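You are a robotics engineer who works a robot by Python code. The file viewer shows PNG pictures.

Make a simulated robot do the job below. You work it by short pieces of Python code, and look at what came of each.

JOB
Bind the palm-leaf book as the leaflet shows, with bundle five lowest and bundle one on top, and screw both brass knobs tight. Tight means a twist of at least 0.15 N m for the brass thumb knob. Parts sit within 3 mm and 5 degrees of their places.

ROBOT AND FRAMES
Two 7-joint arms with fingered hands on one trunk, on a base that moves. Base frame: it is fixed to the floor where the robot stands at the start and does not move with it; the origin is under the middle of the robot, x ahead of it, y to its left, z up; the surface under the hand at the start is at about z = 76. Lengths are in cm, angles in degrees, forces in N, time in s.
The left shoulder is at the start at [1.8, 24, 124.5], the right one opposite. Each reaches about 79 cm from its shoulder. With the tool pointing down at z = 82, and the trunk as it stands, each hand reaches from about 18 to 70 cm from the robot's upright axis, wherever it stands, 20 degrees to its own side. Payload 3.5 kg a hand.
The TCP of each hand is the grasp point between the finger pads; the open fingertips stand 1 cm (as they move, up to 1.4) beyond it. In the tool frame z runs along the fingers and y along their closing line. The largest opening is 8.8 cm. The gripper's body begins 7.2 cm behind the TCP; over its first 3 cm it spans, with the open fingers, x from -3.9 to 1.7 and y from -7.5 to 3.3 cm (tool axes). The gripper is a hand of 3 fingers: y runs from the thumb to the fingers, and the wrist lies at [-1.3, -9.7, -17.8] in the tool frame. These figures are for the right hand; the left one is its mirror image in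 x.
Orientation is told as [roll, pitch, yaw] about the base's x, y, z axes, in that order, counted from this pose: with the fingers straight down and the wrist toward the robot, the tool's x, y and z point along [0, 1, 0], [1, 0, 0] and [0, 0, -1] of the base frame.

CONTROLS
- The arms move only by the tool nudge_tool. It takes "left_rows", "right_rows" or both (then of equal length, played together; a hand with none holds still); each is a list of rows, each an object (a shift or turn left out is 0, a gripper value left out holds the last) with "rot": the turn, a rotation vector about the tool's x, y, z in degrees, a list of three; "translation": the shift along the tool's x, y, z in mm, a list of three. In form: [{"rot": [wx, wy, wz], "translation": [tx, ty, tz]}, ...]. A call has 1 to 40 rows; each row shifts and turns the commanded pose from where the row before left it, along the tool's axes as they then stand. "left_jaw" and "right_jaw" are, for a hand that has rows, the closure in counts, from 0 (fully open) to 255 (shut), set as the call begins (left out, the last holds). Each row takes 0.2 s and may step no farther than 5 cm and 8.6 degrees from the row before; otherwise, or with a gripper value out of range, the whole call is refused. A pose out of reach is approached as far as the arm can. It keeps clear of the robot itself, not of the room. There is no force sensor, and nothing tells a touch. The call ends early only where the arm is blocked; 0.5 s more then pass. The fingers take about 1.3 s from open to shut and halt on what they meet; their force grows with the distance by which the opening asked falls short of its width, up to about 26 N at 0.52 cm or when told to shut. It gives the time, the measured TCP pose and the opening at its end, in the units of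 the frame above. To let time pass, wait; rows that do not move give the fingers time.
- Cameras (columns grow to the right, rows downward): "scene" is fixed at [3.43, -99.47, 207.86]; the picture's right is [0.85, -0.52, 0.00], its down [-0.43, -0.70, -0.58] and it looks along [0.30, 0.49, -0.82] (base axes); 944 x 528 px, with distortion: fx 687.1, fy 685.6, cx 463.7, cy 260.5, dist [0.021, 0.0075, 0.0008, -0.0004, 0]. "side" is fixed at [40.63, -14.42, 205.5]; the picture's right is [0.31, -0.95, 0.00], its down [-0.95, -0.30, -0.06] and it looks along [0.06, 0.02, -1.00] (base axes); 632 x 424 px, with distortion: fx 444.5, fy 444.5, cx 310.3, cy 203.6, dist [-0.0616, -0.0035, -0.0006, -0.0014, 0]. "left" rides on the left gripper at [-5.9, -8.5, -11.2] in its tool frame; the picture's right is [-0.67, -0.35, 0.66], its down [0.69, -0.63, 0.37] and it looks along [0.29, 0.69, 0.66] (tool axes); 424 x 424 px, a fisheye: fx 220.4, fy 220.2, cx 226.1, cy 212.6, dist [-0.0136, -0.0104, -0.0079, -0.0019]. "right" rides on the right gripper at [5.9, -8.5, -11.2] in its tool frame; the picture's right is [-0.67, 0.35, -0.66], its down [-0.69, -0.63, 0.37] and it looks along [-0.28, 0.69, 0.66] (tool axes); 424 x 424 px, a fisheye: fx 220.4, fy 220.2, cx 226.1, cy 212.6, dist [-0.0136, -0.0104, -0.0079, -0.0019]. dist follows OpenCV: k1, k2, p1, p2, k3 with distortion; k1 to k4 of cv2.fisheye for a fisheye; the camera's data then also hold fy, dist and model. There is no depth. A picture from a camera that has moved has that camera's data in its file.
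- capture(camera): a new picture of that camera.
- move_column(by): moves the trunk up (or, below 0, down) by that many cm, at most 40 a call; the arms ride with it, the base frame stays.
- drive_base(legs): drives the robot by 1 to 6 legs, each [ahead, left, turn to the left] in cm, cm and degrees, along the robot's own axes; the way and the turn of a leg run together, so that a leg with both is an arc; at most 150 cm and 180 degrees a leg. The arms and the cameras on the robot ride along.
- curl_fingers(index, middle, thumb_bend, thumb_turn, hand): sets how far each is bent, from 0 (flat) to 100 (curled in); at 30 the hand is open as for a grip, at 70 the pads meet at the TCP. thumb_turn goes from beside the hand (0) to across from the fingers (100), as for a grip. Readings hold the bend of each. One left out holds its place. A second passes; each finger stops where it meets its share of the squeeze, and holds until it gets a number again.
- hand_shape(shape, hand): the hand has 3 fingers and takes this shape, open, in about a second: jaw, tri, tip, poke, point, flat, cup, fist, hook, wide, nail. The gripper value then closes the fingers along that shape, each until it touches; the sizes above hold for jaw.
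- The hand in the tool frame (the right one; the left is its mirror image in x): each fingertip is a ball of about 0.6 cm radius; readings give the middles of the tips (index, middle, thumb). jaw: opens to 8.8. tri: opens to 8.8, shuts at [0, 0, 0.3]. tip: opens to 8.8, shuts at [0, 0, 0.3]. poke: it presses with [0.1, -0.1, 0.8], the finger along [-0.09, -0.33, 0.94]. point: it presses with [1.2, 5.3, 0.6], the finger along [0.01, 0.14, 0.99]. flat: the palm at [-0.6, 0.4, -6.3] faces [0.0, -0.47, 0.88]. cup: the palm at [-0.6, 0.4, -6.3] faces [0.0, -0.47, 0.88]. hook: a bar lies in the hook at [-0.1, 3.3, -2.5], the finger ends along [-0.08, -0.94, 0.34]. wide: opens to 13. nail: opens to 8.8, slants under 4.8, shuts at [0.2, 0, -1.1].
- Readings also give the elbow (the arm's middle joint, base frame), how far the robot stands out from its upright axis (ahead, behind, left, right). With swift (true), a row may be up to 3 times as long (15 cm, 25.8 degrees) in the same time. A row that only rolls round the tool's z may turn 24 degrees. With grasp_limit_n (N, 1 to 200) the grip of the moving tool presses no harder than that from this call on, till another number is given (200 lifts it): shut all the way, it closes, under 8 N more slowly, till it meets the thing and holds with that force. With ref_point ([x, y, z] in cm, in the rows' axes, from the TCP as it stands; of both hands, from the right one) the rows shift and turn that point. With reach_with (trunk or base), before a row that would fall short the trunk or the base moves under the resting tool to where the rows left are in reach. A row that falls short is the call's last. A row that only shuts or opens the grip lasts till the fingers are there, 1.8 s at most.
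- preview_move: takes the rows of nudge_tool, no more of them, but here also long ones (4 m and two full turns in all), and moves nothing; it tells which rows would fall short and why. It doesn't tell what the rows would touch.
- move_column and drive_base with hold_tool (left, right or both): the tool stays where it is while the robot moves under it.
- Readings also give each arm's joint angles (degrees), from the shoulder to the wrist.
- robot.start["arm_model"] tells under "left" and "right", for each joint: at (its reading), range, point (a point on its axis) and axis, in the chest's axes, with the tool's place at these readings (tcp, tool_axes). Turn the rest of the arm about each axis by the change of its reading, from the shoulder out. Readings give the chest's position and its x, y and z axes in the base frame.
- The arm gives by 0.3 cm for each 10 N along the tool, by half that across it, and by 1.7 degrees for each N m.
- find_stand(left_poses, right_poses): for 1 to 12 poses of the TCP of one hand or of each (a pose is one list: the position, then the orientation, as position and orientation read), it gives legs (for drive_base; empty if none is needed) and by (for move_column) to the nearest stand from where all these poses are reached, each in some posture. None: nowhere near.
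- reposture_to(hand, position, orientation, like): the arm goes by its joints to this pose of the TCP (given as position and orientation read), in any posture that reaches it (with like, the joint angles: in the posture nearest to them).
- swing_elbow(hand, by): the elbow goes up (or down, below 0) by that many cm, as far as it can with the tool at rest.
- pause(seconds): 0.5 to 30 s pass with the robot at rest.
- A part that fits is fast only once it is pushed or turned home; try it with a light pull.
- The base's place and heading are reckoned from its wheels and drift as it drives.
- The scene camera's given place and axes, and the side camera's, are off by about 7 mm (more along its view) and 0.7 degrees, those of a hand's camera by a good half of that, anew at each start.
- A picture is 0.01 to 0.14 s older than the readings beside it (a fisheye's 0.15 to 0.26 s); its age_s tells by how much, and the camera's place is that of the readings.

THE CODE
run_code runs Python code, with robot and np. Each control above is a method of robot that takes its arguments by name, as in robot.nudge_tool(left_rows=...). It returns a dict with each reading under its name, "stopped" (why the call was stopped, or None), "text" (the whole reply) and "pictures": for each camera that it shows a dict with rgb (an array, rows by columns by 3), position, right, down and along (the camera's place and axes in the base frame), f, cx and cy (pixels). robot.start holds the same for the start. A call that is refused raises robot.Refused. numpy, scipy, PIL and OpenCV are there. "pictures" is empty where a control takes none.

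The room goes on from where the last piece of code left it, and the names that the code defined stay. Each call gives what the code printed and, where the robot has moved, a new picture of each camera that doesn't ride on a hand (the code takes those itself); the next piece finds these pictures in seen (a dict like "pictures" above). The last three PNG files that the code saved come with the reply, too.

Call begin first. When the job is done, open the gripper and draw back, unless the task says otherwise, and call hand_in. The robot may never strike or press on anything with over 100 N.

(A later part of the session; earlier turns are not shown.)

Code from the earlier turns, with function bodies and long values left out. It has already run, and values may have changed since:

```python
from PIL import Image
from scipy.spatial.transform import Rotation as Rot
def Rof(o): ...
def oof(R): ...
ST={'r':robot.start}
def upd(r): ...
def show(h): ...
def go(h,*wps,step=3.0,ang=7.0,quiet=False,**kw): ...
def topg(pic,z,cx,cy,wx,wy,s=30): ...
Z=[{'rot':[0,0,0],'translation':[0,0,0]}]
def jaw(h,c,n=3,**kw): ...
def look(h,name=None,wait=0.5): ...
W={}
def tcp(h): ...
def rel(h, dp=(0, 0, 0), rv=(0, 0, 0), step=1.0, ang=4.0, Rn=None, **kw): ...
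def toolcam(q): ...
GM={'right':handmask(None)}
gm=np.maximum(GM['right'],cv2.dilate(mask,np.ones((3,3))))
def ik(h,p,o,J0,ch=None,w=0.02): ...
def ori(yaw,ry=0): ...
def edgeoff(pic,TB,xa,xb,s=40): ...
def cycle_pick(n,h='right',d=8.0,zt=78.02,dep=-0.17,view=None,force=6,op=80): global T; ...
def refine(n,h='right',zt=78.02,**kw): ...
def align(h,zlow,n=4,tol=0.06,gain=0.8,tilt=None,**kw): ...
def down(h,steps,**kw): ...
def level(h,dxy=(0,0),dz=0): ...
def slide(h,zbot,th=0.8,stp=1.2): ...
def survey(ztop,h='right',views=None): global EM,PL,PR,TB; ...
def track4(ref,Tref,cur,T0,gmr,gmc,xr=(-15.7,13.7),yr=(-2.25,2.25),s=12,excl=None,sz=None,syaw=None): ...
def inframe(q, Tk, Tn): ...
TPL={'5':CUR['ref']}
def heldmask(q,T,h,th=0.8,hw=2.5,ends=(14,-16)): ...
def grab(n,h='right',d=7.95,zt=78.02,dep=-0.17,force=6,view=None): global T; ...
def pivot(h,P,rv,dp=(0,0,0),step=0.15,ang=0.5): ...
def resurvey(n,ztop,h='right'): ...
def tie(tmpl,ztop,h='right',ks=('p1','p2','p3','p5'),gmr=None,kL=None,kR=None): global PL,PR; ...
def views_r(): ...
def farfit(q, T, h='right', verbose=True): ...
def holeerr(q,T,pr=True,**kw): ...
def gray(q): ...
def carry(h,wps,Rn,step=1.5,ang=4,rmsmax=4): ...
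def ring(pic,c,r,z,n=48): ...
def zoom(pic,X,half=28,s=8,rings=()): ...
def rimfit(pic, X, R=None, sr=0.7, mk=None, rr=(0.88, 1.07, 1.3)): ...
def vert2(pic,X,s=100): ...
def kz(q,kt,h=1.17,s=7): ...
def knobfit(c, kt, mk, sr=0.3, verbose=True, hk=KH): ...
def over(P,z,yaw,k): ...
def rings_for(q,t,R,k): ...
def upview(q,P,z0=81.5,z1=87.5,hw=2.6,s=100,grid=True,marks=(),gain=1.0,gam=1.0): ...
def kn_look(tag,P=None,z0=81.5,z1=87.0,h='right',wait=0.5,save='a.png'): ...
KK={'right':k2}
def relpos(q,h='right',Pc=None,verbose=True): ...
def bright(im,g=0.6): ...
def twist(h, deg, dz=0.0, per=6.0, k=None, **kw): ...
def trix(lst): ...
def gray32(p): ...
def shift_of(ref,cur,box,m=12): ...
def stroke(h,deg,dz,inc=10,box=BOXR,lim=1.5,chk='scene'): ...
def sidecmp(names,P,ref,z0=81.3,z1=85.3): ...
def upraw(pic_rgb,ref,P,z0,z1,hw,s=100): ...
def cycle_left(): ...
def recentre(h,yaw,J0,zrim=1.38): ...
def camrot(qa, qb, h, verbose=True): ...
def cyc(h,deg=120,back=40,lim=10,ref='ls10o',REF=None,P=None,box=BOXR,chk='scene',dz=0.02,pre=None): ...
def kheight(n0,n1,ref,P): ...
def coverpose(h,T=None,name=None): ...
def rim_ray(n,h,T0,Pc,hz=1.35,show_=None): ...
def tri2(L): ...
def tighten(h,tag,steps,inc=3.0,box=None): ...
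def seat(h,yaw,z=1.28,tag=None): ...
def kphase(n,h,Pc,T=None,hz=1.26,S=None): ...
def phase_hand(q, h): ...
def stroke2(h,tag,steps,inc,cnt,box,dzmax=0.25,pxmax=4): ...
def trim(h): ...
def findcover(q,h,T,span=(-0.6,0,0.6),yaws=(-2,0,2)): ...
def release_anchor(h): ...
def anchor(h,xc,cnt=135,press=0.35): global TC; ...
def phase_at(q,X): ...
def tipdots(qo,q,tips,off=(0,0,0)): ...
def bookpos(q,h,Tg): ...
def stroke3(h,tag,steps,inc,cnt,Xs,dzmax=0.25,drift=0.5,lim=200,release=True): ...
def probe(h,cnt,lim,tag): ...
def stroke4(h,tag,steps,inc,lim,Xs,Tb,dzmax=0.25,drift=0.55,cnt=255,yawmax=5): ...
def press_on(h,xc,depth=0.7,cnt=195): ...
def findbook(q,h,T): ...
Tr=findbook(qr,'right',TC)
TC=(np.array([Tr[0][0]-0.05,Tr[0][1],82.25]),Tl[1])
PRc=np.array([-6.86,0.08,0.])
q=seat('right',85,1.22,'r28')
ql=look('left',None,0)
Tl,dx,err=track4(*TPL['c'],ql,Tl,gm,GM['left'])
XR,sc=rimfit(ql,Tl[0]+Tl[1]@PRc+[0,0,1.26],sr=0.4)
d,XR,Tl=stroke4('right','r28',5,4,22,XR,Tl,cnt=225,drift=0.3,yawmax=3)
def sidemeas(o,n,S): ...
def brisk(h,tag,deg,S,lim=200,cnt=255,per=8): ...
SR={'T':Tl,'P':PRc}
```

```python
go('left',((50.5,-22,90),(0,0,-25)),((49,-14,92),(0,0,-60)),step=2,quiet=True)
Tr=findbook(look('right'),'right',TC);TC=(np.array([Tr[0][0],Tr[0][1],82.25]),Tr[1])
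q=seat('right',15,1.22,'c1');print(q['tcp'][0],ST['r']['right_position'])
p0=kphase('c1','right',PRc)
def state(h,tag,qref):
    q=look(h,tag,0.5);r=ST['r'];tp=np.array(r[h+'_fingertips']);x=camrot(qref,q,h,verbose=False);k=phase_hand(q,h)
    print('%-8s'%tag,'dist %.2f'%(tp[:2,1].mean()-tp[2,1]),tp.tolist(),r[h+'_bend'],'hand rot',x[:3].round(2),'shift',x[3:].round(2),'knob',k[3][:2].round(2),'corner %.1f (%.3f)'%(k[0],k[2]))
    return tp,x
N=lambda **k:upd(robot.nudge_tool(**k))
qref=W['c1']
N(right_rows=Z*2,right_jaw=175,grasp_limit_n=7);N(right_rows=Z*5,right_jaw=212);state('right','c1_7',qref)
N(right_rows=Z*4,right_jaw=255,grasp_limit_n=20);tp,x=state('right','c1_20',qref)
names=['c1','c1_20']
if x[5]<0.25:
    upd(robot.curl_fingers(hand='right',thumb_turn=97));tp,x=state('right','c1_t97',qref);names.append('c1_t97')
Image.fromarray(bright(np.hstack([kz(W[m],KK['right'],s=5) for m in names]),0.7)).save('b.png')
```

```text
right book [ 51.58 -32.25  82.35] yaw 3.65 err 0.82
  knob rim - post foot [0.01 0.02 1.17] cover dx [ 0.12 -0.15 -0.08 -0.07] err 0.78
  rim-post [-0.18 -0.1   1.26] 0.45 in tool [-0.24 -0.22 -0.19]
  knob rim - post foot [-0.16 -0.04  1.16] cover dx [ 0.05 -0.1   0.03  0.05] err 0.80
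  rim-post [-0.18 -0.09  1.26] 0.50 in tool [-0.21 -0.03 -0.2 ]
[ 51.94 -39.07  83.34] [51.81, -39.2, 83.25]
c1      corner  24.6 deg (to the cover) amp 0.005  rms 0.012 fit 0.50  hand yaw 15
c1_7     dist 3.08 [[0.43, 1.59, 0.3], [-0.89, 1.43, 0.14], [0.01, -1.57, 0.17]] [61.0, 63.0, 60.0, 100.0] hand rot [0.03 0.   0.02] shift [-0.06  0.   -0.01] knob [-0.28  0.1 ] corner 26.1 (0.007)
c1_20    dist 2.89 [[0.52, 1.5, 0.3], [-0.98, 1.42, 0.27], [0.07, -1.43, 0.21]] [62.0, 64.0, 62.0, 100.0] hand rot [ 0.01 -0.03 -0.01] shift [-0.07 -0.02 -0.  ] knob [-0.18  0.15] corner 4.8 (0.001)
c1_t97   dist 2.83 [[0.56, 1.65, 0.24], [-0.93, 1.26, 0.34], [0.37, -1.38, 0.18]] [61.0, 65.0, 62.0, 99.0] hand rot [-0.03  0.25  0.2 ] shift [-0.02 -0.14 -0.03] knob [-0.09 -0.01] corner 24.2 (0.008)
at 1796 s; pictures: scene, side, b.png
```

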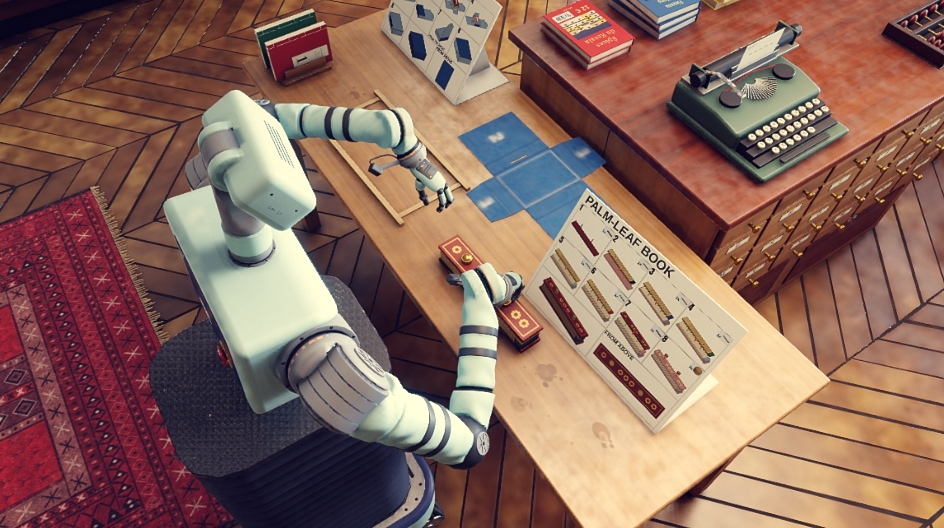

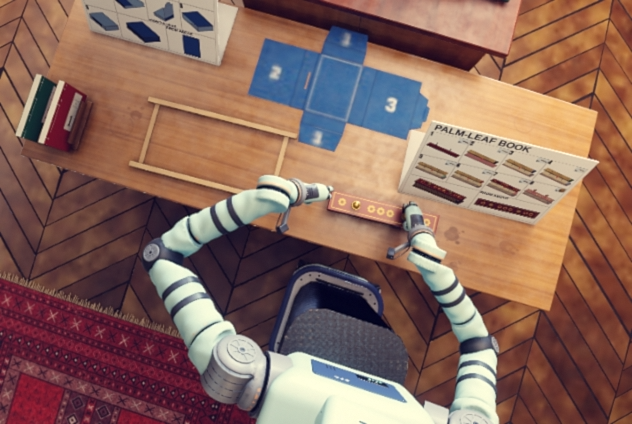

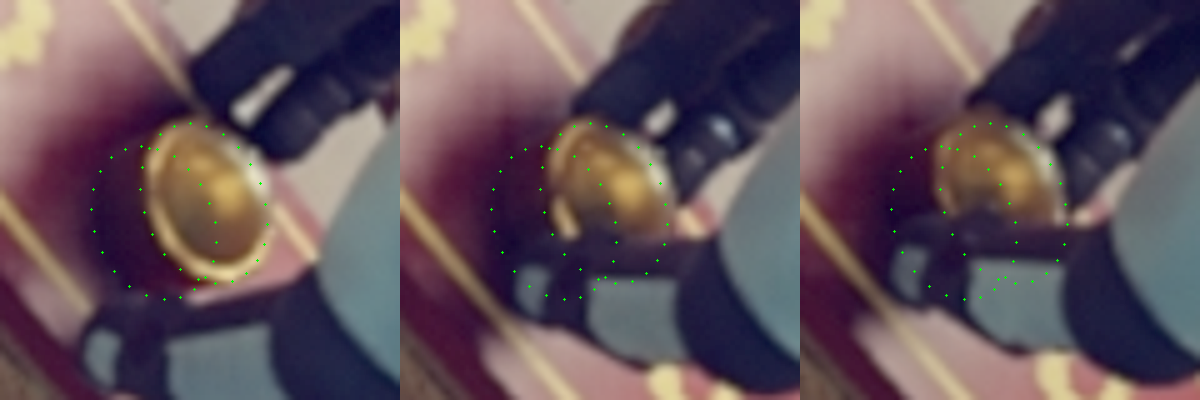

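```python
def st2(h,tag,turn):
    q=look(h,tag,0.5);r=ST['r'];tp=np.array(r[h+'_fingertips']);k=phase_hand(q,h);t,R=q['tcp']
    Tk,dx,err=track4(*TPL['c'],q,SB['T'],gm,GM[h]);SB['T']=Tk
    print('%-7s'%tag,'turn',turn,'thumb x %.2f defl %.2f'%(tp[2,0],0.11*(100-turn)-tp[2,0]),'dist %.2f'%(tp[:2,1].mean()-tp[2,1]),tp[:2,:2].tolist(),'z %.2f yaw %.2f'%(t[2],oof(R)[2]),'knob',k[3][:2].round(2),'corner %.1f (%.3f)'%((k[0]-oof(Tk[1])[2])%30,k[2]),'book',Tk[0][:2].round(2),'%.2f'%oof(Tk[1])[2])
    return tp,t
SB={'T':TC};turn=97;names=[]
tp,t0=st2('right','c2_0',turn)
for i in range(1,4):
    twist('right',6,0,per=2);tp,t=st2('right','c2_%da'%i,turn);names.append('c2_%da'%i)
    if t[2]-t0[2]>0.25 or tp[:2,1].mean()-tp[2,1]<2.4: break
    if tp[2,0]<0.25:
        turn-=3;upd(robot.curl_fingers(hand='right',thumb_turn=turn));tp,t=st2('right','c2_%db'%i,turn);names.append('c2_%db'%i)
    if t[2]-t0[2]>0.25 or tp[:2,1].mean()-tp[2,1]<2.4 or abs(tp[2,0])>0.6: break
Image.fromarray(bright(np.hstack([kz(W[m],KK['right'],s=3) for m in names]),0.7)).save('b.png')
```

```text
c2_0    turn 97 thumb x 0.37 defl -0.04 dist 2.83 [[0.56, 1.65], [-0.93, 1.26]] z 83.26 yaw 15.32 knob [-0.08 -0.01] corner 20.0 (0.010) book [ 51.56 -32.22] 3.56
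c2_1a   turn 97 thumb x 0.37 defl -0.04 dist 2.75 [[0.57, 1.52], [-0.91, 1.21]] z 83.31 yaw 9.42 knob [-0.13 -0.03] corner 16.3 (0.006) book [ 51.69 -32.21] 3.57
c2_2a   turn 97 thumb x 0.37 defl -0.04 dist 2.75 [[0.57, 1.52], [-0.91, 1.21]] z 83.37 yaw 3.68 knob [-0.13 -0.02] corner 7.5 (0.005) book [ 51.61 -32.12] 3.59
c2_3a   turn 97 thumb x 0.39 defl -0.06 dist 2.88 [[0.57, 1.52], [-0.91, 1.21]] z 83.29 yaw -2.53 knob [-0.44  0.04] corner 23.4 (0.020) book [ 51.74 -32.18] 3.59
at 1801 s; pictures: scene, side, b.png
```

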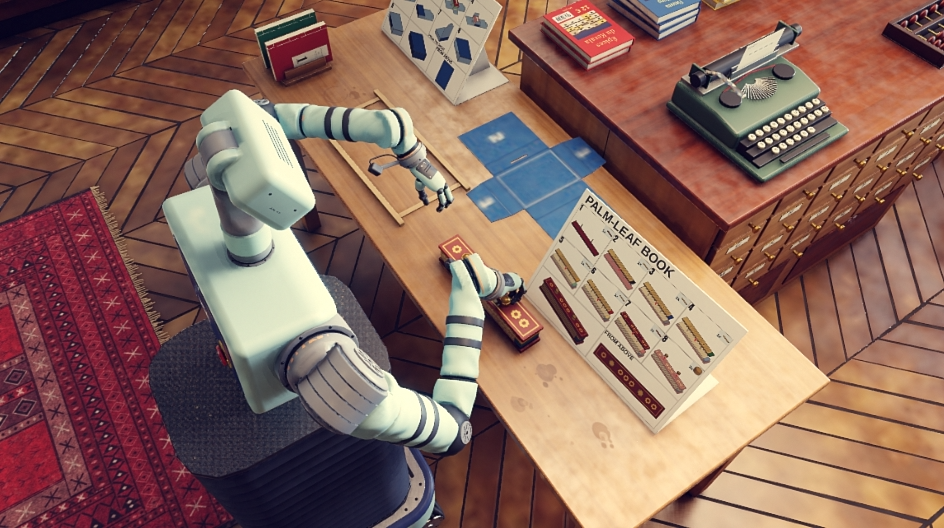

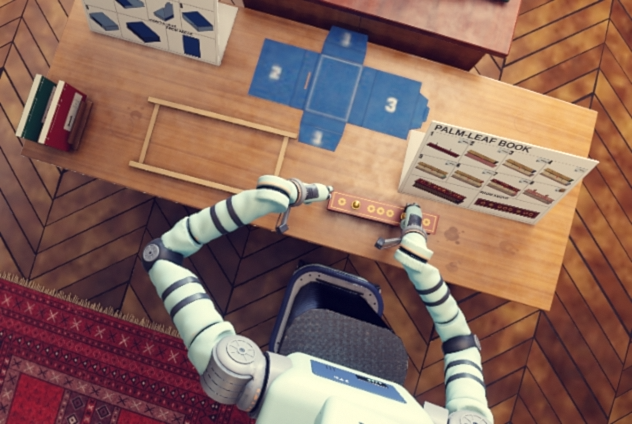

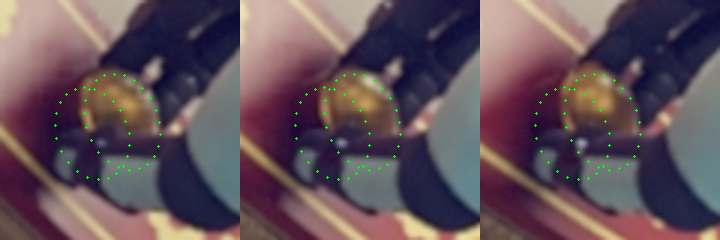

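```python
names=[]
for i in range(4,8):
    twist('right',6,0,per=2);tp,t=st2('right','c2_%da'%i,turn);names.append('c2_%da'%i)
    if t[2]-t0[2]>0.25 or tp[:2,1].mean()-tp[2,1]<2.4: break
    if tp[2,0]<0.2:
        turn-=2;upd(robot.curl_fingers(hand='right',thumb_turn=turn));tp,t=st2('right','c2_%db'%i,turn);names.append('c2_%db'%i)
    if t[2]-t0[2]>0.25 or tp[:2,1].mean()-tp[2,1]<2.4 or abs(tp[2,0])>0.6: break
qa=W[names[-1]]
N(right_rows=Z*4,right_jaw=150);qb=look('right','c2_B');camrot(qa,qb,'right');print(ST['r']['right_fingertips'],ST['r']['right_shape']);show('right')
kphase('c2_B','right',PRc,SB['T'])
Image.fromarray(bright(np.hstack([kz(W[m],KK['right'],s=4) for m in names[-3:]+['c2_B']]),0.7)).save('b.png')
```

```text
c2_4a   turn 97 thumb x 0.39 defl -0.06 dist 2.88 [[0.57, 1.52], [-0.91, 1.21]] z 83.30 yaw -8.68 knob [-0.46  0.05] corner 14.5 (0.012) book [ 51.63 -32.14] 3.52
c2_5a   turn 97 thumb x 0.39 defl -0.06 dist 2.88 [[0.57, 1.52], [-0.87, 1.19]] z 83.49 yaw -14.47 knob [0.15 0.28] corner 0.1 (0.010) book [ 51.72 -32.21] 3.58
c2_6a   turn 97 thumb x 0.39 defl -0.06 dist 2.88 [[0.57, 1.52], [-0.87, 1.19]] z 83.37 yaw -20.28 knob [0.16 0.27] corner 23.8 (0.009) book [ 51.83 -32.09] 3.62
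c2_7a   turn 97 thumb x 0.38 defl -0.05 dist 2.79 [[0.57, 1.52], [-0.87, 1.19]] z 83.38 yaw -26.58 knob [0.17 0.25] corner 19.1 (0.008) book [ 51.74 -32.23] 3.89
  hand moved: rot [-0.06 -0.21 -0.32] shift [ 0.01 -0.09 -0.14] n 224 med res 0.25
[[0.58, 2.47, 0.28], [-0.86, 2.37, 0.33], [-0.02, -2.46, 0.21]] jaw
right t 1809.7 [51.86, -39.19, 83.2] [-0.3, 0.0, -26.9] gap 3.69 J [31.9, 7.3, -39.6, 97.6, 31.1, -125.5, 113.3] elb [24.74, -56.92, 93.21]
c2_B    corner  20.6 deg (to the cover) amp 0.012  rms 0.014 fit 0.36  hand yaw -27
at 1810 s; pictures: scene, side, b.png
```

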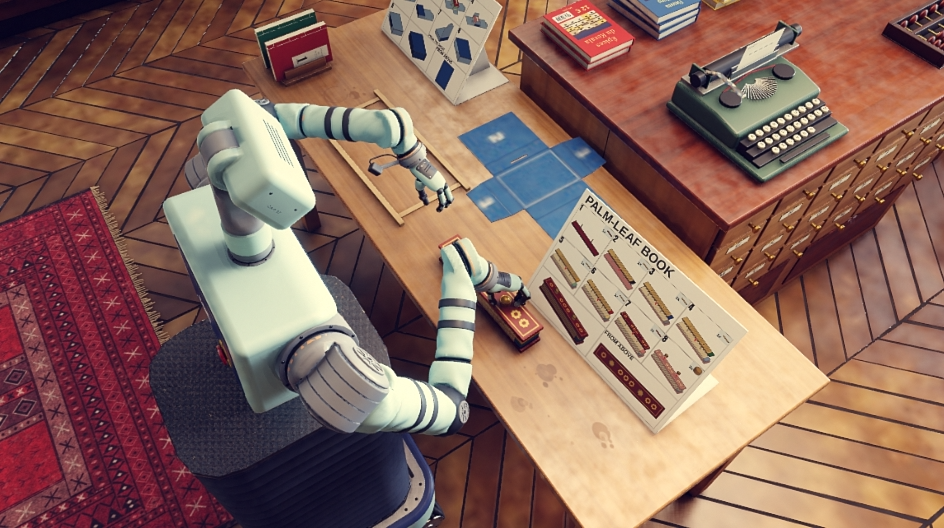

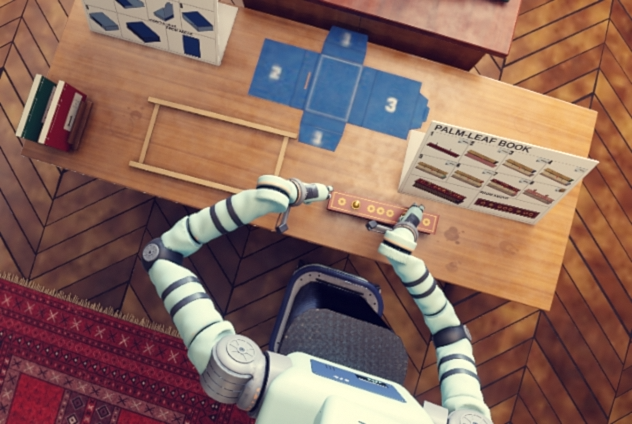

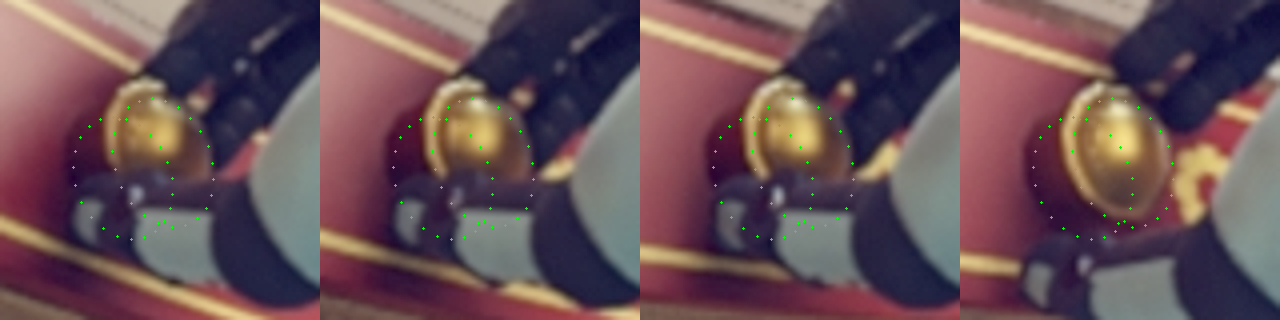

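```python
def drive(h,tag,Pc,steps,inc=6,turn=97,lim=24,yawmax=1.5):
    N=lambda **k:upd(robot.nudge_tool(**k))
    qs=look(h,tag+'_S');p0=kphase(tag+'_S',h,Pc,SB['T']);z0=qs['tcp'][0][2]
    N(**{h+'_rows':Z*2,h+'_jaw':175},grasp_limit_n=7);N(**{h+'_rows':Z*5,h+'_jaw':212})
    tp=np.array(ST['r'][h+'_fingertips']);d0=tp[:2,1].mean()-tp[2,1];names=[];ok=2.75<d0<3.28 and ST['r'][h+'_position'][2]-z0<0.35;done=0
    if ok:
        N(**{h+'_rows':Z*4,h+'_jaw':255},grasp_limit_n=lim);upd(robot.curl_fingers(hand=h,thumb_turn=turn))
    else: print('bad first touch',d0)
    tp,t=st2(h,tag+'_0',turn);names.append(tag+'_0');y0=oof(SB['T'][1])[2];b0=SB['T'][0].copy()
    bad=lambda: t[2]-z0>0.3 or tp[:2,1].mean()-tp[2,1]<2.4 or abs(tp[2,0])>0.75 or abs(oof(SB['T'][1])[2]-y0)>yawmax or np.linalg.norm((SB['T'][0]-b0)[:2])>0.5
    for i in range(1,steps+1):
        if not ok or bad(): print('stop');break
        twist(h,inc,0,per=2);done+=inc;n=tag+'_%d'%i;tp,t=st2(h,n,turn);names.append(n)
        if tp[2,0]<0.2 and not bad() and i<steps:
            turn-=2;upd(robot.curl_fingers(hand=h,thumb_turn=turn));tp,t=st2(h,n+'b',turn);names.append(n+'b')
    qa=W[names[-1]];N(**{h+'_rows':Z*4,h+'_jaw':150});qb=look(h,tag+'_B');x=camrot(qa,qb,h)
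    p1=kphase(tag+'_B',h,Pc,SB['T']);print('hand turned',done,'knob turned %.1f mod 30'%((p0-p1)%30),' spring-back %.2f deg ~ %.2f N m'%(-x[2],-x[2]/1.7))
    Image.fromarray(bright(np.hstack([kz(W[m],KK[h],s=4) for m in [tag+'_S',names[0],names[-1],tag+'_B']]),0.7)).save('b.png')
    return done
def trim2(h,Pc,hz=1.2,zt=1.22):
    q=look(h);Tk,dx,err=track4(*TPL['c'],q,SB['T'],gm,GM[h]);SB['T']=Tk
    P=Tk[0]+Tk[1]@Pc;X,sc=rimfit(q,P+[0,0,hz],sr=0.4);t,R=q['tcp']
    if sc<0.15: X=P+[0,0,hz]
    e=X-(t+R@KK[h]);e[2]=P[2]+zt-(t+R@KK[h])[2]
    print('trim',e.round(2),'fit %.2f'%sc,'knob in cover',(Tk[1].T@(X-Tk[0])).round(2),'tcp z %.2f'%t[2])
    if np.linalg.norm(e)>0.07: rel(h,e,step=0.1,Rn=R)
twist('right',-62,0,per=7);trim2('right',PRc);trim2('right',PRc)
d=drive('right','c3',PRc,8)
```

```text
trim [-0.06  0.2   0.07] fit 0.34 knob in cover [-6.96 -0.05 -1.2 ] tcp z 83.27
trim [0.11 0.06 0.02] fit 0.60 knob in cover [-6.92 -0.03 -1.2 ] tcp z 83.31
c3_S    corner  20.0 deg (to the cover) amp 0.005  rms 0.012 fit 0.44  hand yaw 35
c3_0    turn 97 thumb x 0.66 defl -0.33 dist 2.40 [[1.45, 0.92], [-0.98, 1.12]] z 83.41 yaw 35.17 knob [-0.22 -0.39] corner 7.3 (0.010) book [ 51.67 -32.16] 3.66
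c3_1    turn 97 thumb x 0.64 defl -0.31 dist 2.40 [[1.45, 0.92], [-0.98, 1.12]] z 83.35 yaw 29.22 knob [-0.05 -0.03] corner 24.3 (0.013) book [ 51.64 -32.11] 3.28
c3_2    turn 97 thumb x 1.22 defl -0.89 dist 0.33 [[1.05, 0.16], [-0.94, 0.6]] z 83.36 yaw 23.18 knob [ 0.23 -0.07] corner 21.4 (0.008) book [ 51.21 -32.63] 1.68
stop
  hand moved: rot [-0.05  0.03 -0.04] shift [-0.15 -0.02 -0.02] n 252 med res 0.18
c3_B    corner  28.4 deg (to the cover) amp 0.002  rms 0.017 fit -0.09  hand yaw 23
hand turned 12 knob turned 21.6 mod 30  spring-back 0.04 deg ~ 0.03 N m
at 1826 s; pictures: scene, side, b.png
```

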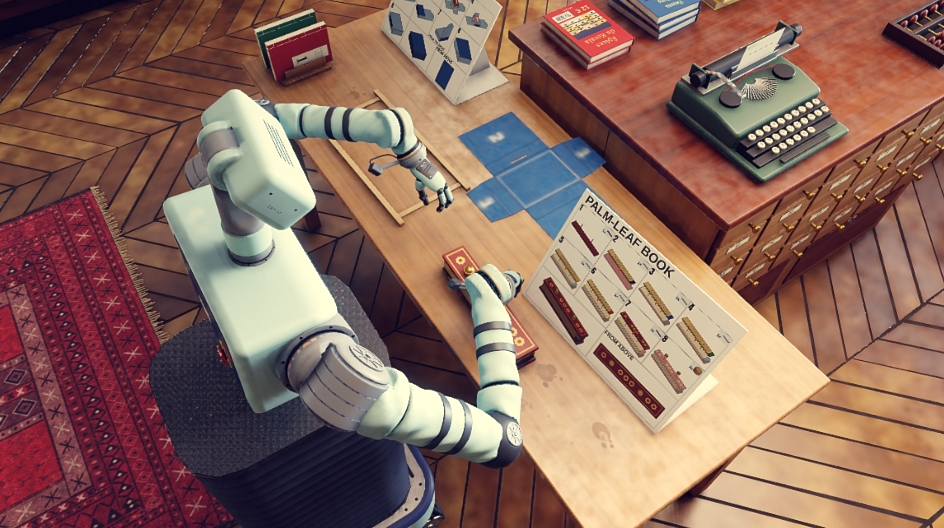

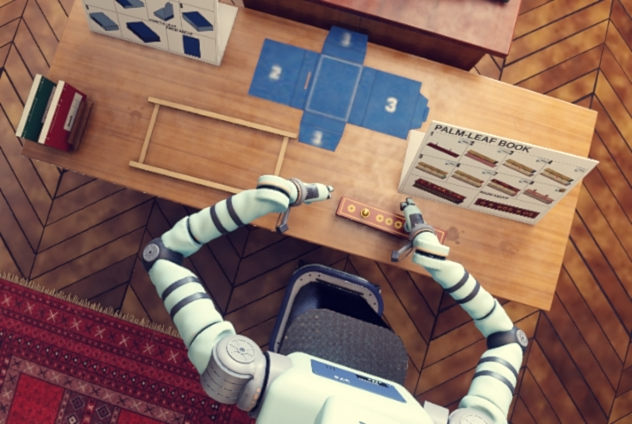

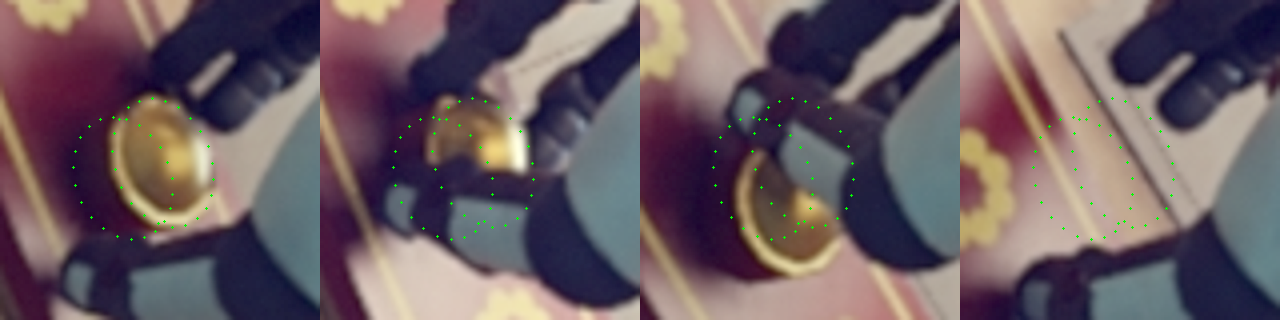

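```python
rel('right',(0,0,5),step=1.0,Rn=Rof((0,0,23)))
q=look('right','x8r');ql=look('left','x8l',0)
Image.fromarray(np.hstack([np.asarray(Image.fromarray(p['rgb']).resize((700,700),Image.BICUBIC)) for p in (q,ql)])).save('a.png')
Image.fromarray(np.asarray(topg(q,82.25,50,-34,7,20,30))).save('b.png')
```

```text
at 1828 s; pictures: scene, side, a.png, b.png
```

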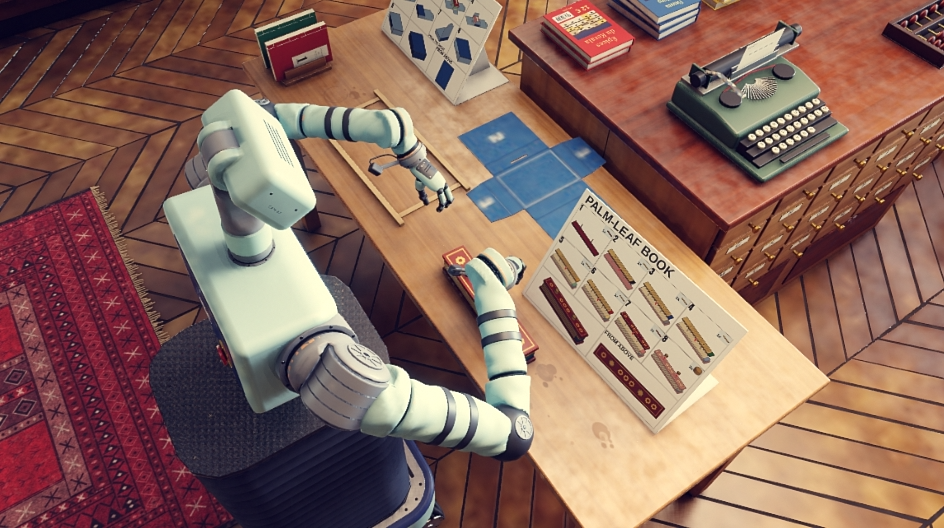

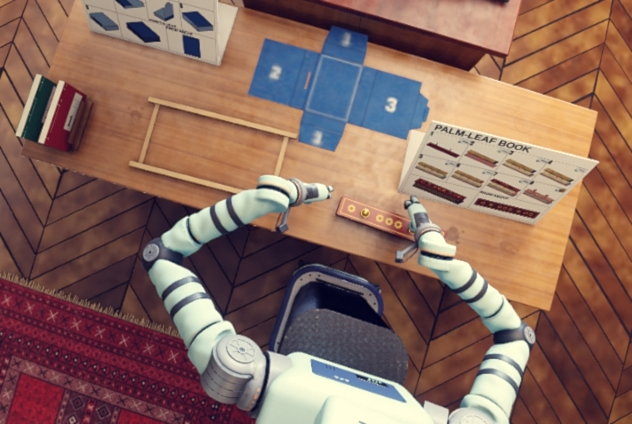

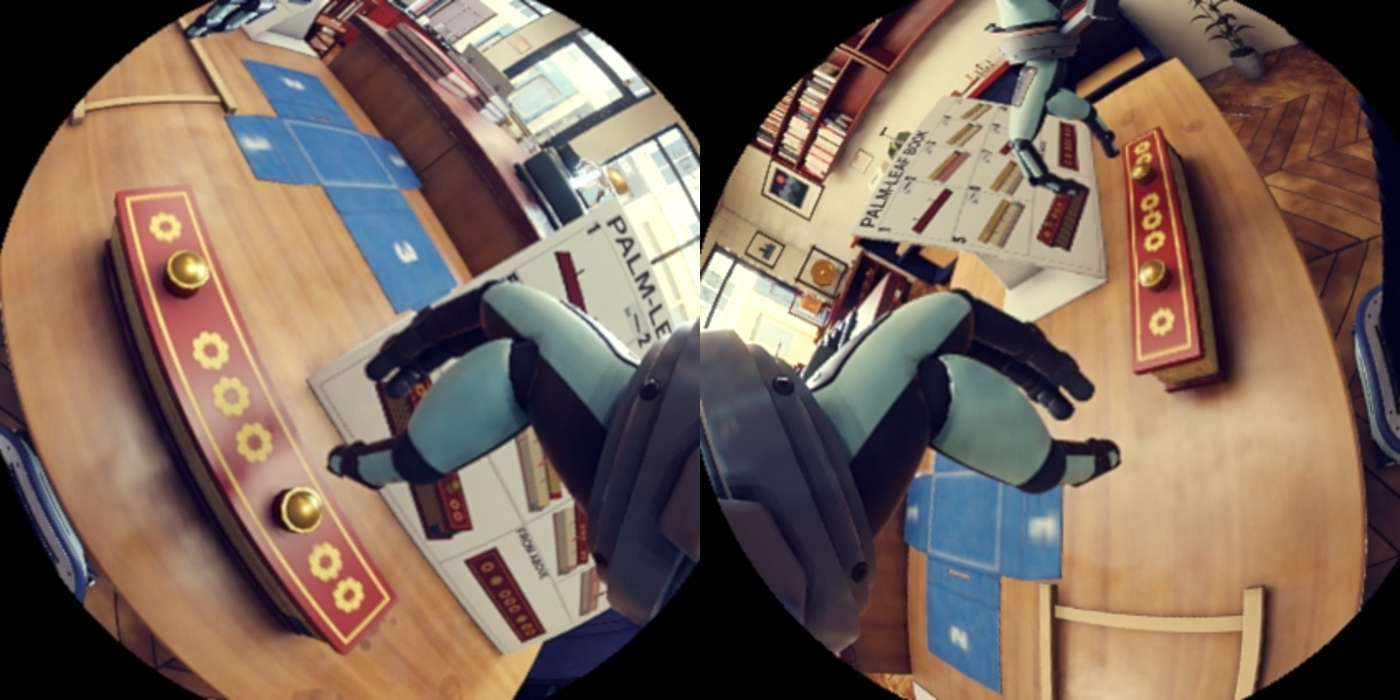

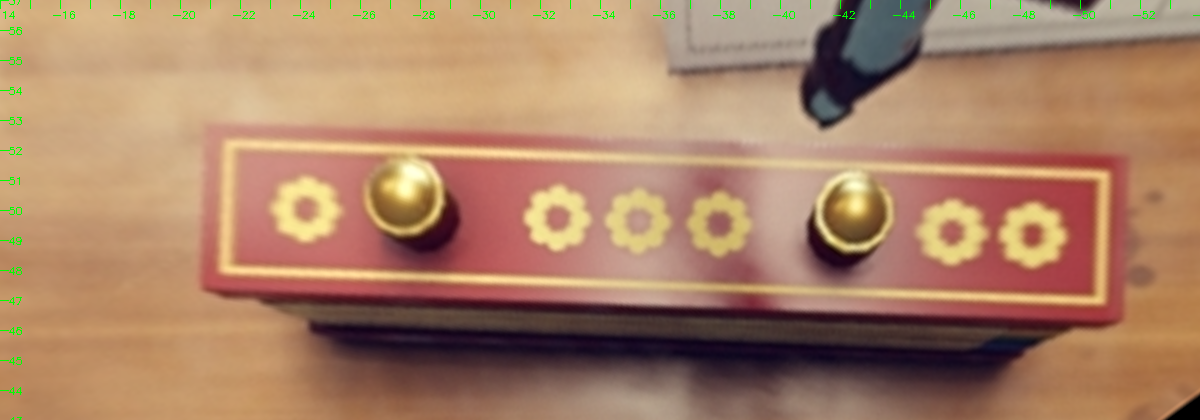

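```python
Tr=findbook(q,'right',(np.array([49.65,-35.1,82.25]),Rof((0,0,-2))));TC=(np.array([Tr[0][0],Tr[0][1],82.25]),Tr[1]);SB={'T':Tr}
PRc=np.array([-6.93,0.0,0.]);PLc=np.array([7.07,0.0,0.])
kphase('x8r','right',PRc,Tr);kphase('x8r','right',PLc,Tr)
KK['right']=np.array([-0.47,0.0,-0.1])
def seat2(h,Pc,yaw,zt=1.22,J0=None):
    p,o=over(SB['T'][0]+SB['T'][1]@Pc,87.3,yaw,KK[h])
    if J0 is None: go(h,(p,o),step=1.5,quiet=True)
    else:
        J,e,el=ik(h,p,o,J0);upd(robot.reposture_to(hand=h,position=[float(v) for v in p],orientation=[0,0,yaw],like=[float(j) for j in J]))
    jaw(h,140,n=3);R_=Rof((0,0,yaw))
    for zz in (2.8,zt+0.15):
        q=look(h);Tk,dx,err=track4(*TPL['c'],q,SB['T'],gm,GM[h]);SB['T']=Tk;t,Rn=q['tcp']
        rel(h,Tk[0]+Tk[1]@Pc+[0,0,zz]-(t+Rn@KK[h]),np.degrees(Rot.from_matrix(R_@Rn.T).as_rotvec()),step=0.7,Rn=Rn)
    trim2(h,Pc,zt=zt);trim2(h,Pc,zt=zt);show(h)
seat2('right',PRc,25,J0=[21,8,-24,106,41,-94,31])
def st3(h,tag,turn,qref=None):
    q=look(h,tag,0.5);r=ST['r'];tp=np.array(r[h+'_fingertips']);k=phase_hand(q,h);t,R=q['tcp']
    Tk,dx,err=track4(*TPL['c'],q,SB['T'],gm,GM[h]);SB['T']=Tk
    s='' if qref is None else 'rot %s'%camrot(qref,q,h,verbose=False).round(2)
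    print('%-7s'%tag,'turn',turn,'thumb',tp[2],'mid',tp[1],'dist %.2f'%np.linalg.norm(tp[1,:2]-tp[2,:2]),'z %.2f yaw %.2f'%(t[2],oof(R)[2]),'knob',k[3][:2].round(2),'corner %.1f (%.3f)'%((k[0]-oof(Tk[1])[2])%30,k[2]),'book',Tk[0][:2].round(2),'%.2f'%oof(Tk[1])[2],s)
    return tp,t
qs=look('right','d1_S');kphase('d1_S','right',PRc,SB['T'])
N(right_rows=Z*2,right_jaw=170,grasp_limit_n=10)
upd(robot.curl_fingers(hand='right',index=45,middle=72,thumb_bend=72,thumb_turn=100))
tp,t=st3('right','d1_0',100,qs);print(ST['r']['right_bend'],ST['r']['right_fingertips'])
Image.fromarray(bright(np.hstack([kz(W[m],KK['right'],s=6) for m in ['d1_S','d1_0']]),0.7)).save('b.png')
```

```text
right book [ 49.63 -35.18  82.23] yaw -2.07 err 0.75
x8r     corner  17.9 deg (to the cover) amp 0.011  rms 0.010 fit 0.74  hand yaw 23
x8r     corner  25.4 deg (to the cover) amp 0.006  rms 0.007 fit 0.52  hand yaw 23
jaw 140 gap 3.84 [[0.55, 2.62, 0.31], [-0.87, 2.65, 0.36], [-0.02, -2.58, 0.36]] [52.0, 52.0, 54.0, 100.0]
trim [-0.08 -0.02 -0.1 ] fit 0.55 knob in cover [-6.89 -0.04 -1.2 ] tcp z 83.57
trim [-0.03 -0.05  0.03] fit 0.57 knob in cover [-6.88 -0.05 -1.2 ] tcp z 83.29
right t 1834.7 [49.04, -41.73, 83.36] [0.1, 0.0, 25.1] gap 3.84 J [18.1, 14.2, -25.5, 112.0, 41.8, -95.0, 39.6] elb [18.59, -62.2, 91.25]
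d1_S    corner  18.8 deg (to the cover) amp 0.010  rms 0.014 fit 0.57  hand yaw 25
d1_0    turn 100 thumb [-0.02 -1.55  0.39] mid [-1.02  1.61  0.57] dist 3.31 z 83.43 yaw 25.04 knob [-0.56  0.01] corner 21.1 (0.010) book [ 49.59 -35.27] -2.03 rot [-0.01 -0.02  0.02 -0.12  0.01  0.06]
[45.0, 60.0, 67.0, 100.0] [[0.53, 3.29, 0.24], [-1.02, 1.61, 0.57], [-0.02, -1.55, 0.39]]
at 1838 s; pictures: scene, side, b.png
```

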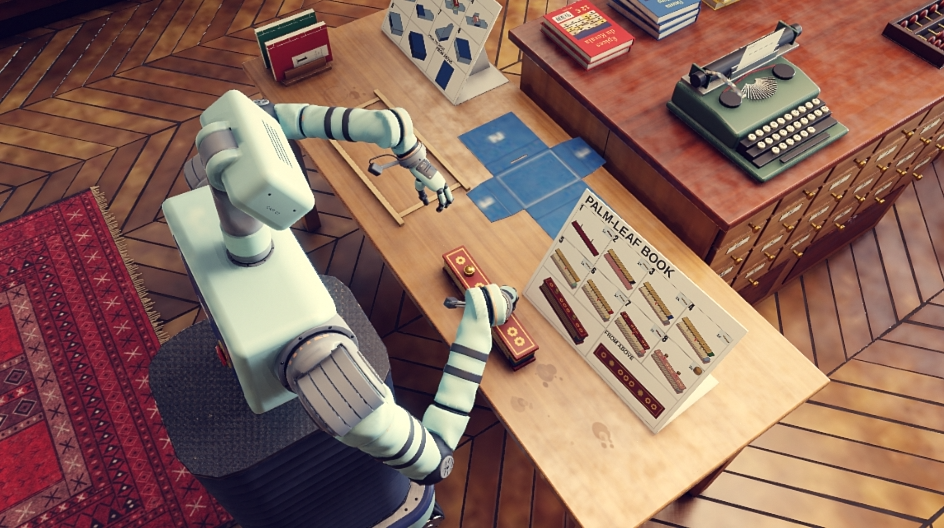

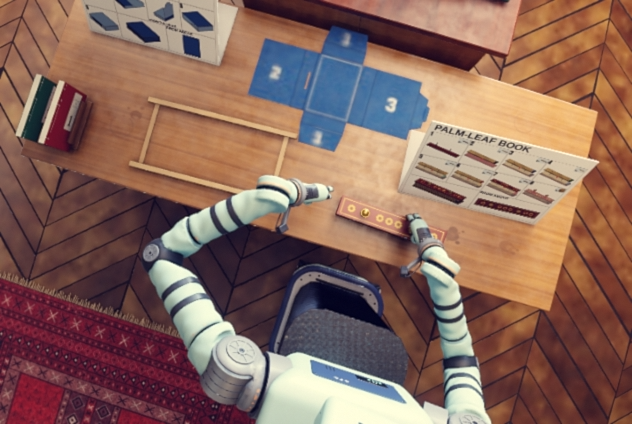

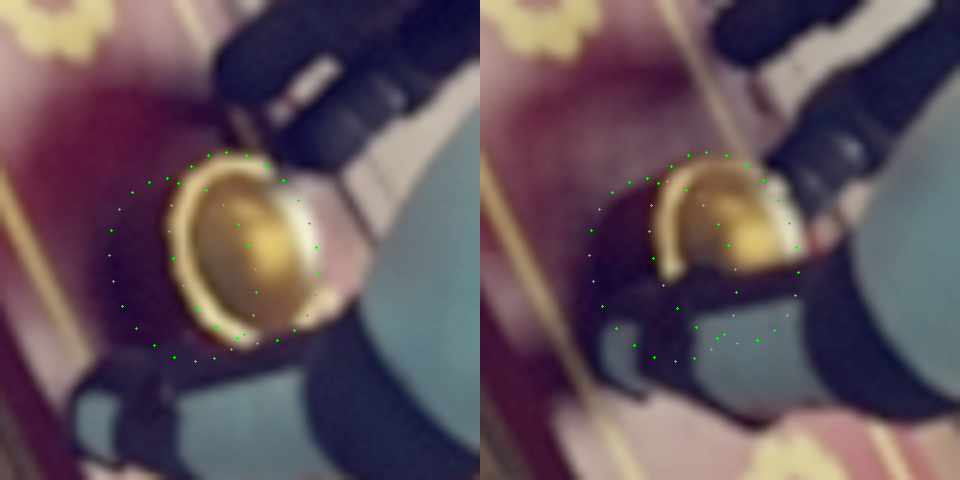

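```python
q=look('right','now0',0)
Image.fromarray(np.asarray(q['rgb'])).resize((848,848),Image.LANCZOS).save('a.png')
s=robot.capture(camera='scene')['pictures']['scene']
Image.fromarray(np.asarray(s['rgb'])).save('b.png')
```

```text
at 1838 s; pictures: a.png, b.png
```

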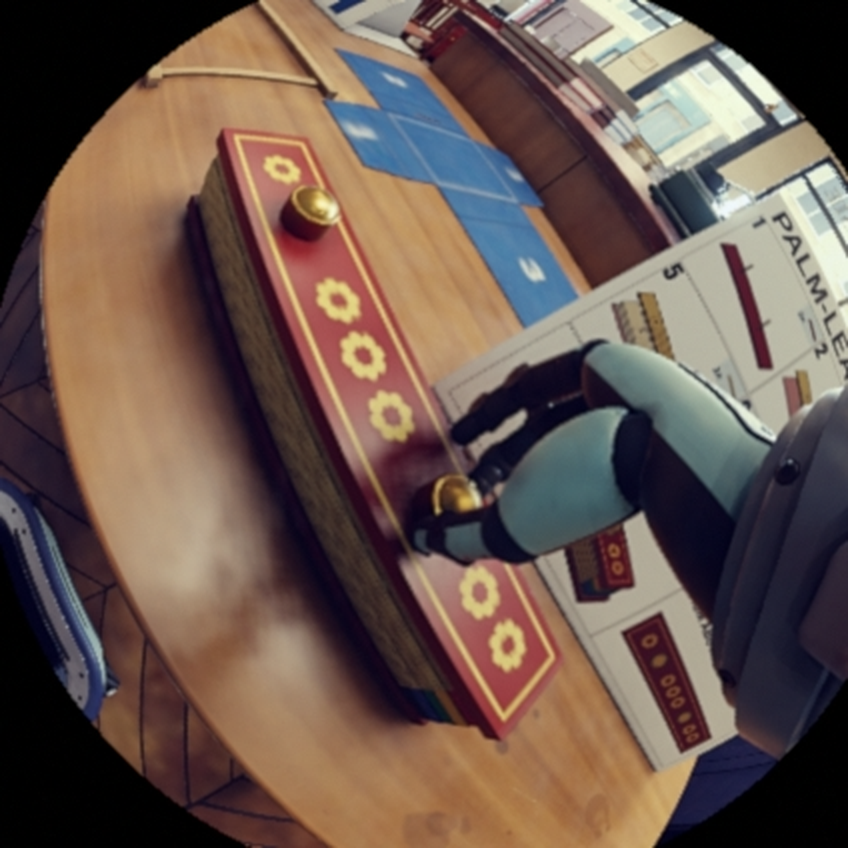

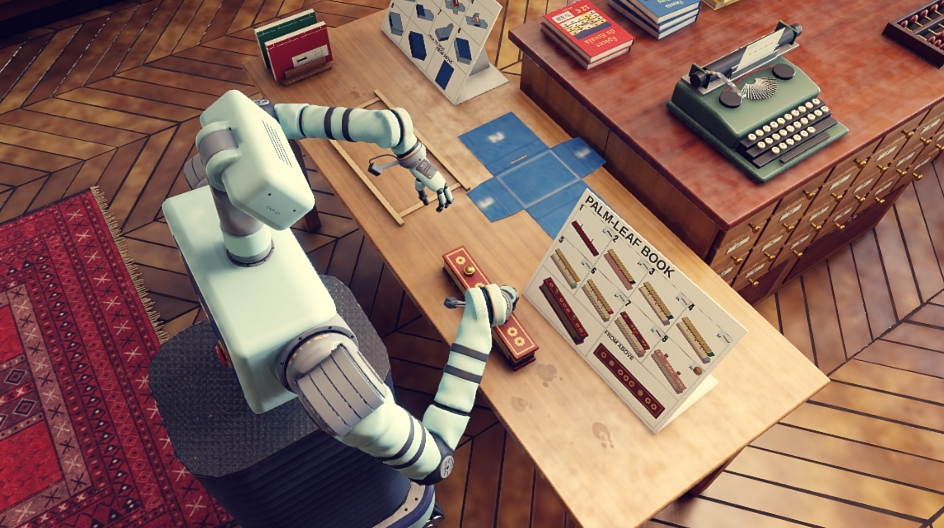

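```python
def drive2(h,tag,Pc,steps,inc=6,turn=97,lim=20,yawmax=1.5,xlow=0.2,turnmin=88,dturn=2):
    N=lambda **k:upd(robot.nudge_tool(**k))
    qs=look(h,tag+'_S');p0=kphase(tag+'_S',h,Pc,SB['T']);z0=qs['tcp'][0][2]
    N(**{h+'_rows':Z*2,h+'_jaw':175},grasp_limit_n=7);N(**{h+'_rows':Z*5,h+'_jaw':212})
    tp=np.array(ST['r'][h+'_fingertips']);d0=tp[:2,1].mean()-tp[2,1];names=[];ok=2.75<d0<3.28 and ST['r'][h+'_position'][2]-z0<0.35;done=0
    if ok:
        N(**{h+'_rows':Z*4,h+'_jaw':255},grasp_limit_n=lim)
        tp=np.array(ST['r'][h+'_fingertips']);print('first %.2f squeezed %.2f'%(d0,tp[:2,1].mean()-tp[2,1]),tp.tolist())
        if turn<100: upd(robot.curl_fingers(hand=h,thumb_turn=turn))
    else: print('bad first touch',d0)
    tp,t=st2(h,tag+'_0',turn);names.append(tag+'_0');y0=oof(SB['T'][1])[2];b0=SB['T'][0].copy()
    def bad():
        why=[]
        if t[2]-z0>0.3: why.append('rose')
        if tp[:2,1].mean()-tp[2,1]<2.55: why.append('dist')
        if tp[0,0]>0.9: why.append('index')
        if tp[2,0]>0.6 or tp[2,0]<-0.5: why.append('thumb')
        if abs(oof(SB['T'][1])[2]-y0)>yawmax: why.append('book yaw')
        if np.linalg.norm((SB['T'][0]-b0)[:2])>0.5: why.append('book shift')
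        return why
    for i in range(1,steps+1):
        if not ok or bad(): print('stop',bad());break
        twist(h,inc,0,per=2);done+=inc;n=tag+'_%d'%i;tp,t=st2(h,n,turn);names.append(n)
        if tp[2,0]<xlow and not bad() and i<steps and turn>turnmin:
            turn-=dturn;upd(robot.curl_fingers(hand=h,thumb_turn=turn));tp,t=st2(h,n+'b',turn);names.append(n+'b')
    qa=W[names[-1]]
    if tp[:2,1].mean()-tp[2,1]<2.3:
        print('POPPED: hand left as it is');return done,turn
    N(**{h+'_rows':Z*4,h+'_jaw':150});qb=look(h,tag+'_B');x=camrot(qa,qb,h)
    p1=kphase(tag+'_B',h,Pc,SB['T']);print('hand turned',done,'knob turned %.1f mod 30'%((p0-p1)%30),' spring-back %.2f deg ~ %.2f N m'%(-x[2],-x[2]/1.7))
    Image.fromarray(bright(np.hstack([kz(W[m],KK[h],s=4) for m in [tag+'_S',names[0],names[-1],tag+'_B']]),0.7)).save('b.png')
    return done,turn
h='right'
N(right_rows=Z*5,right_jaw=150)
KK['right']=np.array([-0.17,0,-0.1])
twist(h,10,0,per=4)
trim2(h,PRc);trim2(h,PRc);show(h)
drive2(h,'R20',PRc,7)
```

```text
trim [ 0.15 -0.4  -0.04] fit 0.42 knob in cover [-6.93 -0.03 -1.2 ] tcp z 83.30
trim [-0.09 -0.06  0.05] fit 0.38 knob in cover [-6.95 -0.05 -1.2 ] tcp z 83.33
right t 1844.8 [49.35, -42.13, 83.17] [0.1, -0.2, 15.4] gap 3.61 J [17.7, 13.5, -27.2, 112.6, 35.2, -97.0, 50.4] elb [18.57, -62.13, 91.2]
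R20_S   corner  24.2 deg (to the cover) amp 0.012  rms 0.020 fit 0.28  hand yaw 15
first 3.10 squeezed 2.80 [[0.42, 1.4, 0.32], [-0.94, 1.15, 0.33], [0.0, -1.53, 0.2]]
R20_0   turn 97 thumb x 0.29 defl 0.04 dist 2.83 [[0.58, 1.38], [-0.94, 1.15]] z 83.18 yaw 15.48 knob [-0.01 -0.02] corner 9.6 (0.001) book [ 49.6  -35.24] -2.20
R20_1   turn 97 thumb x 0.29 defl 0.04 dist 2.79 [[0.58, 1.38], [-0.89, 1.07]] z 83.30 yaw 9.72 knob [-0.49 -0.  ] corner 16.7 (0.012) book [ 49.55 -35.15] -2.59
R20_2   turn 97 thumb x 0.36 defl -0.03 dist 2.98 [[0.58, 1.38], [-0.89, 1.07]] z 83.35 yaw 3.67 knob [ 0.11 -0.11] corner 9.0 (0.007) book [ 49.6  -35.09] -2.85
R20_3   turn 97 thumb x 0.20 defl 0.13 dist 2.94 [[0.58, 1.38], [-0.89, 1.07]] z 83.29 yaw -2.33 knob [ 0.2  -0.04] corner 2.6 (0.004) book [ 49.5  -35.17] -2.92
R20_4   turn 97 thumb x 0.39 defl -0.06 dist 2.88 [[0.51, 1.24], [-0.89, 1.26]] z 83.39 yaw -9.06 knob [-0.39 -0.19] corner 4.1 (0.004) book [ 49.46 -35.36] -2.86
R20_5   turn 97 thumb x 0.29 defl 0.04 dist 2.84 [[0.47, 1.17], [-0.92, 1.23]] z 83.31 yaw -14.63 knob [-0.21 -0.04] corner 17.1 (0.009) book [ 49.58 -35.35] -2.72
R20_6   turn 97 thumb x 0.01 defl 0.32 dist 2.91 [[0.47, 1.17], [-0.92, 1.47]] z 83.32 yaw -20.80 knob [-0.31  0.03] corner 17.9 (0.003) book [ 49.43 -35.49] -2.68
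R20_6b  turn 95 thumb x 0.82 defl -0.27 dist 1.20 [[0.45, 0.4], [-0.89, 0.86]] z 83.44 yaw -20.90 knob [ 0.12 -0.1 ] corner 26.2 (0.005) book [ 48.92 -35.67] -3.65
stop ['dist', 'thumb', 'book shift']
POPPED: hand left as it is
at 1861 s; pictures: scene, side
```

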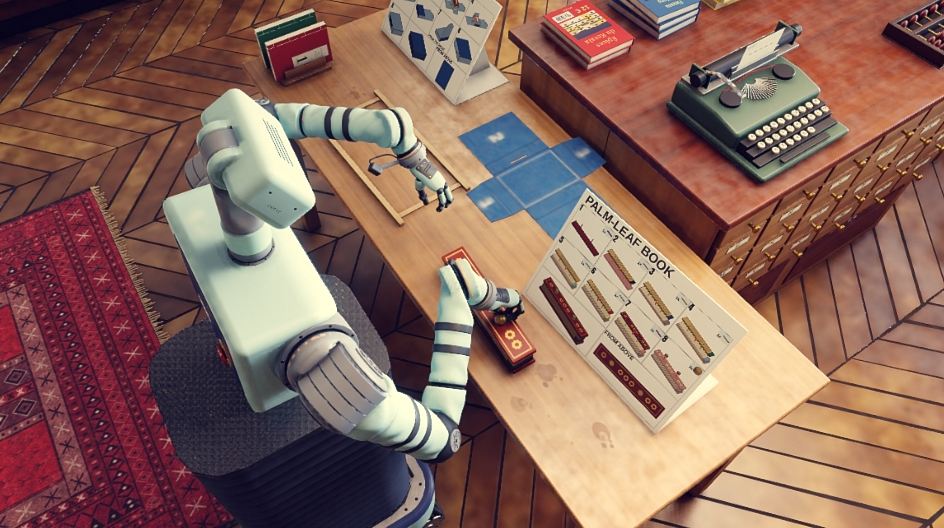

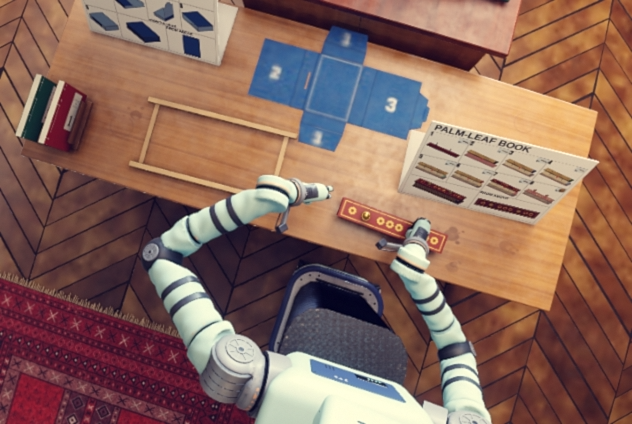

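```python
t,R=tcp(h);rel(h,(0,0,2.5),step=0.5,Rn=R);jaw(h,150,n=4)
q=look(h,'R20_up');SB['T']=findbook(q,h,SB['T']);kphase('R20_up',h,PRc,SB['T'])
ims=[kz(W[m],KK[h],s=4) for m in ['R20_S','R20_0','R20_1','R20_2','R20_3','R20_4','R20_5','R20_6','R20_6b','R20_up']]
Image.fromarray(bright(np.vstack([np.hstack(ims[:5]),np.hstack(ims[5:])]),0.7)).save('b.png')
for a,b in [('R20_S','R20_0'),('R20_6','R20_6b')]: camrot(W[a],W[b],h)
```

```text
jaw 150 gap 3.46 [[0.47, 2.38, 0.29], [-0.89, 2.3, 0.29], [0.04, -2.45, 0.27]] [54.0, 54.0, 55.0, 100.0]
right book [ 49.2  -35.92  82.3 ] yaw -3.45 err 0.95
R20_up  corner  12.0 deg (to the cover) amp 0.008  rms 0.011 fit 0.12  hand yaw -21
  hand moved: rot [-0.11 -0.07  0.19] shift [-0.03 -0.13  0.02] n 255 med res 0.26
  hand moved: rot [ 0.08 -0.12 -0.08] shift [0.08 0.08 0.04] n 255 med res 0.16
at 1864 s; pictures: scene, side, b.png
```

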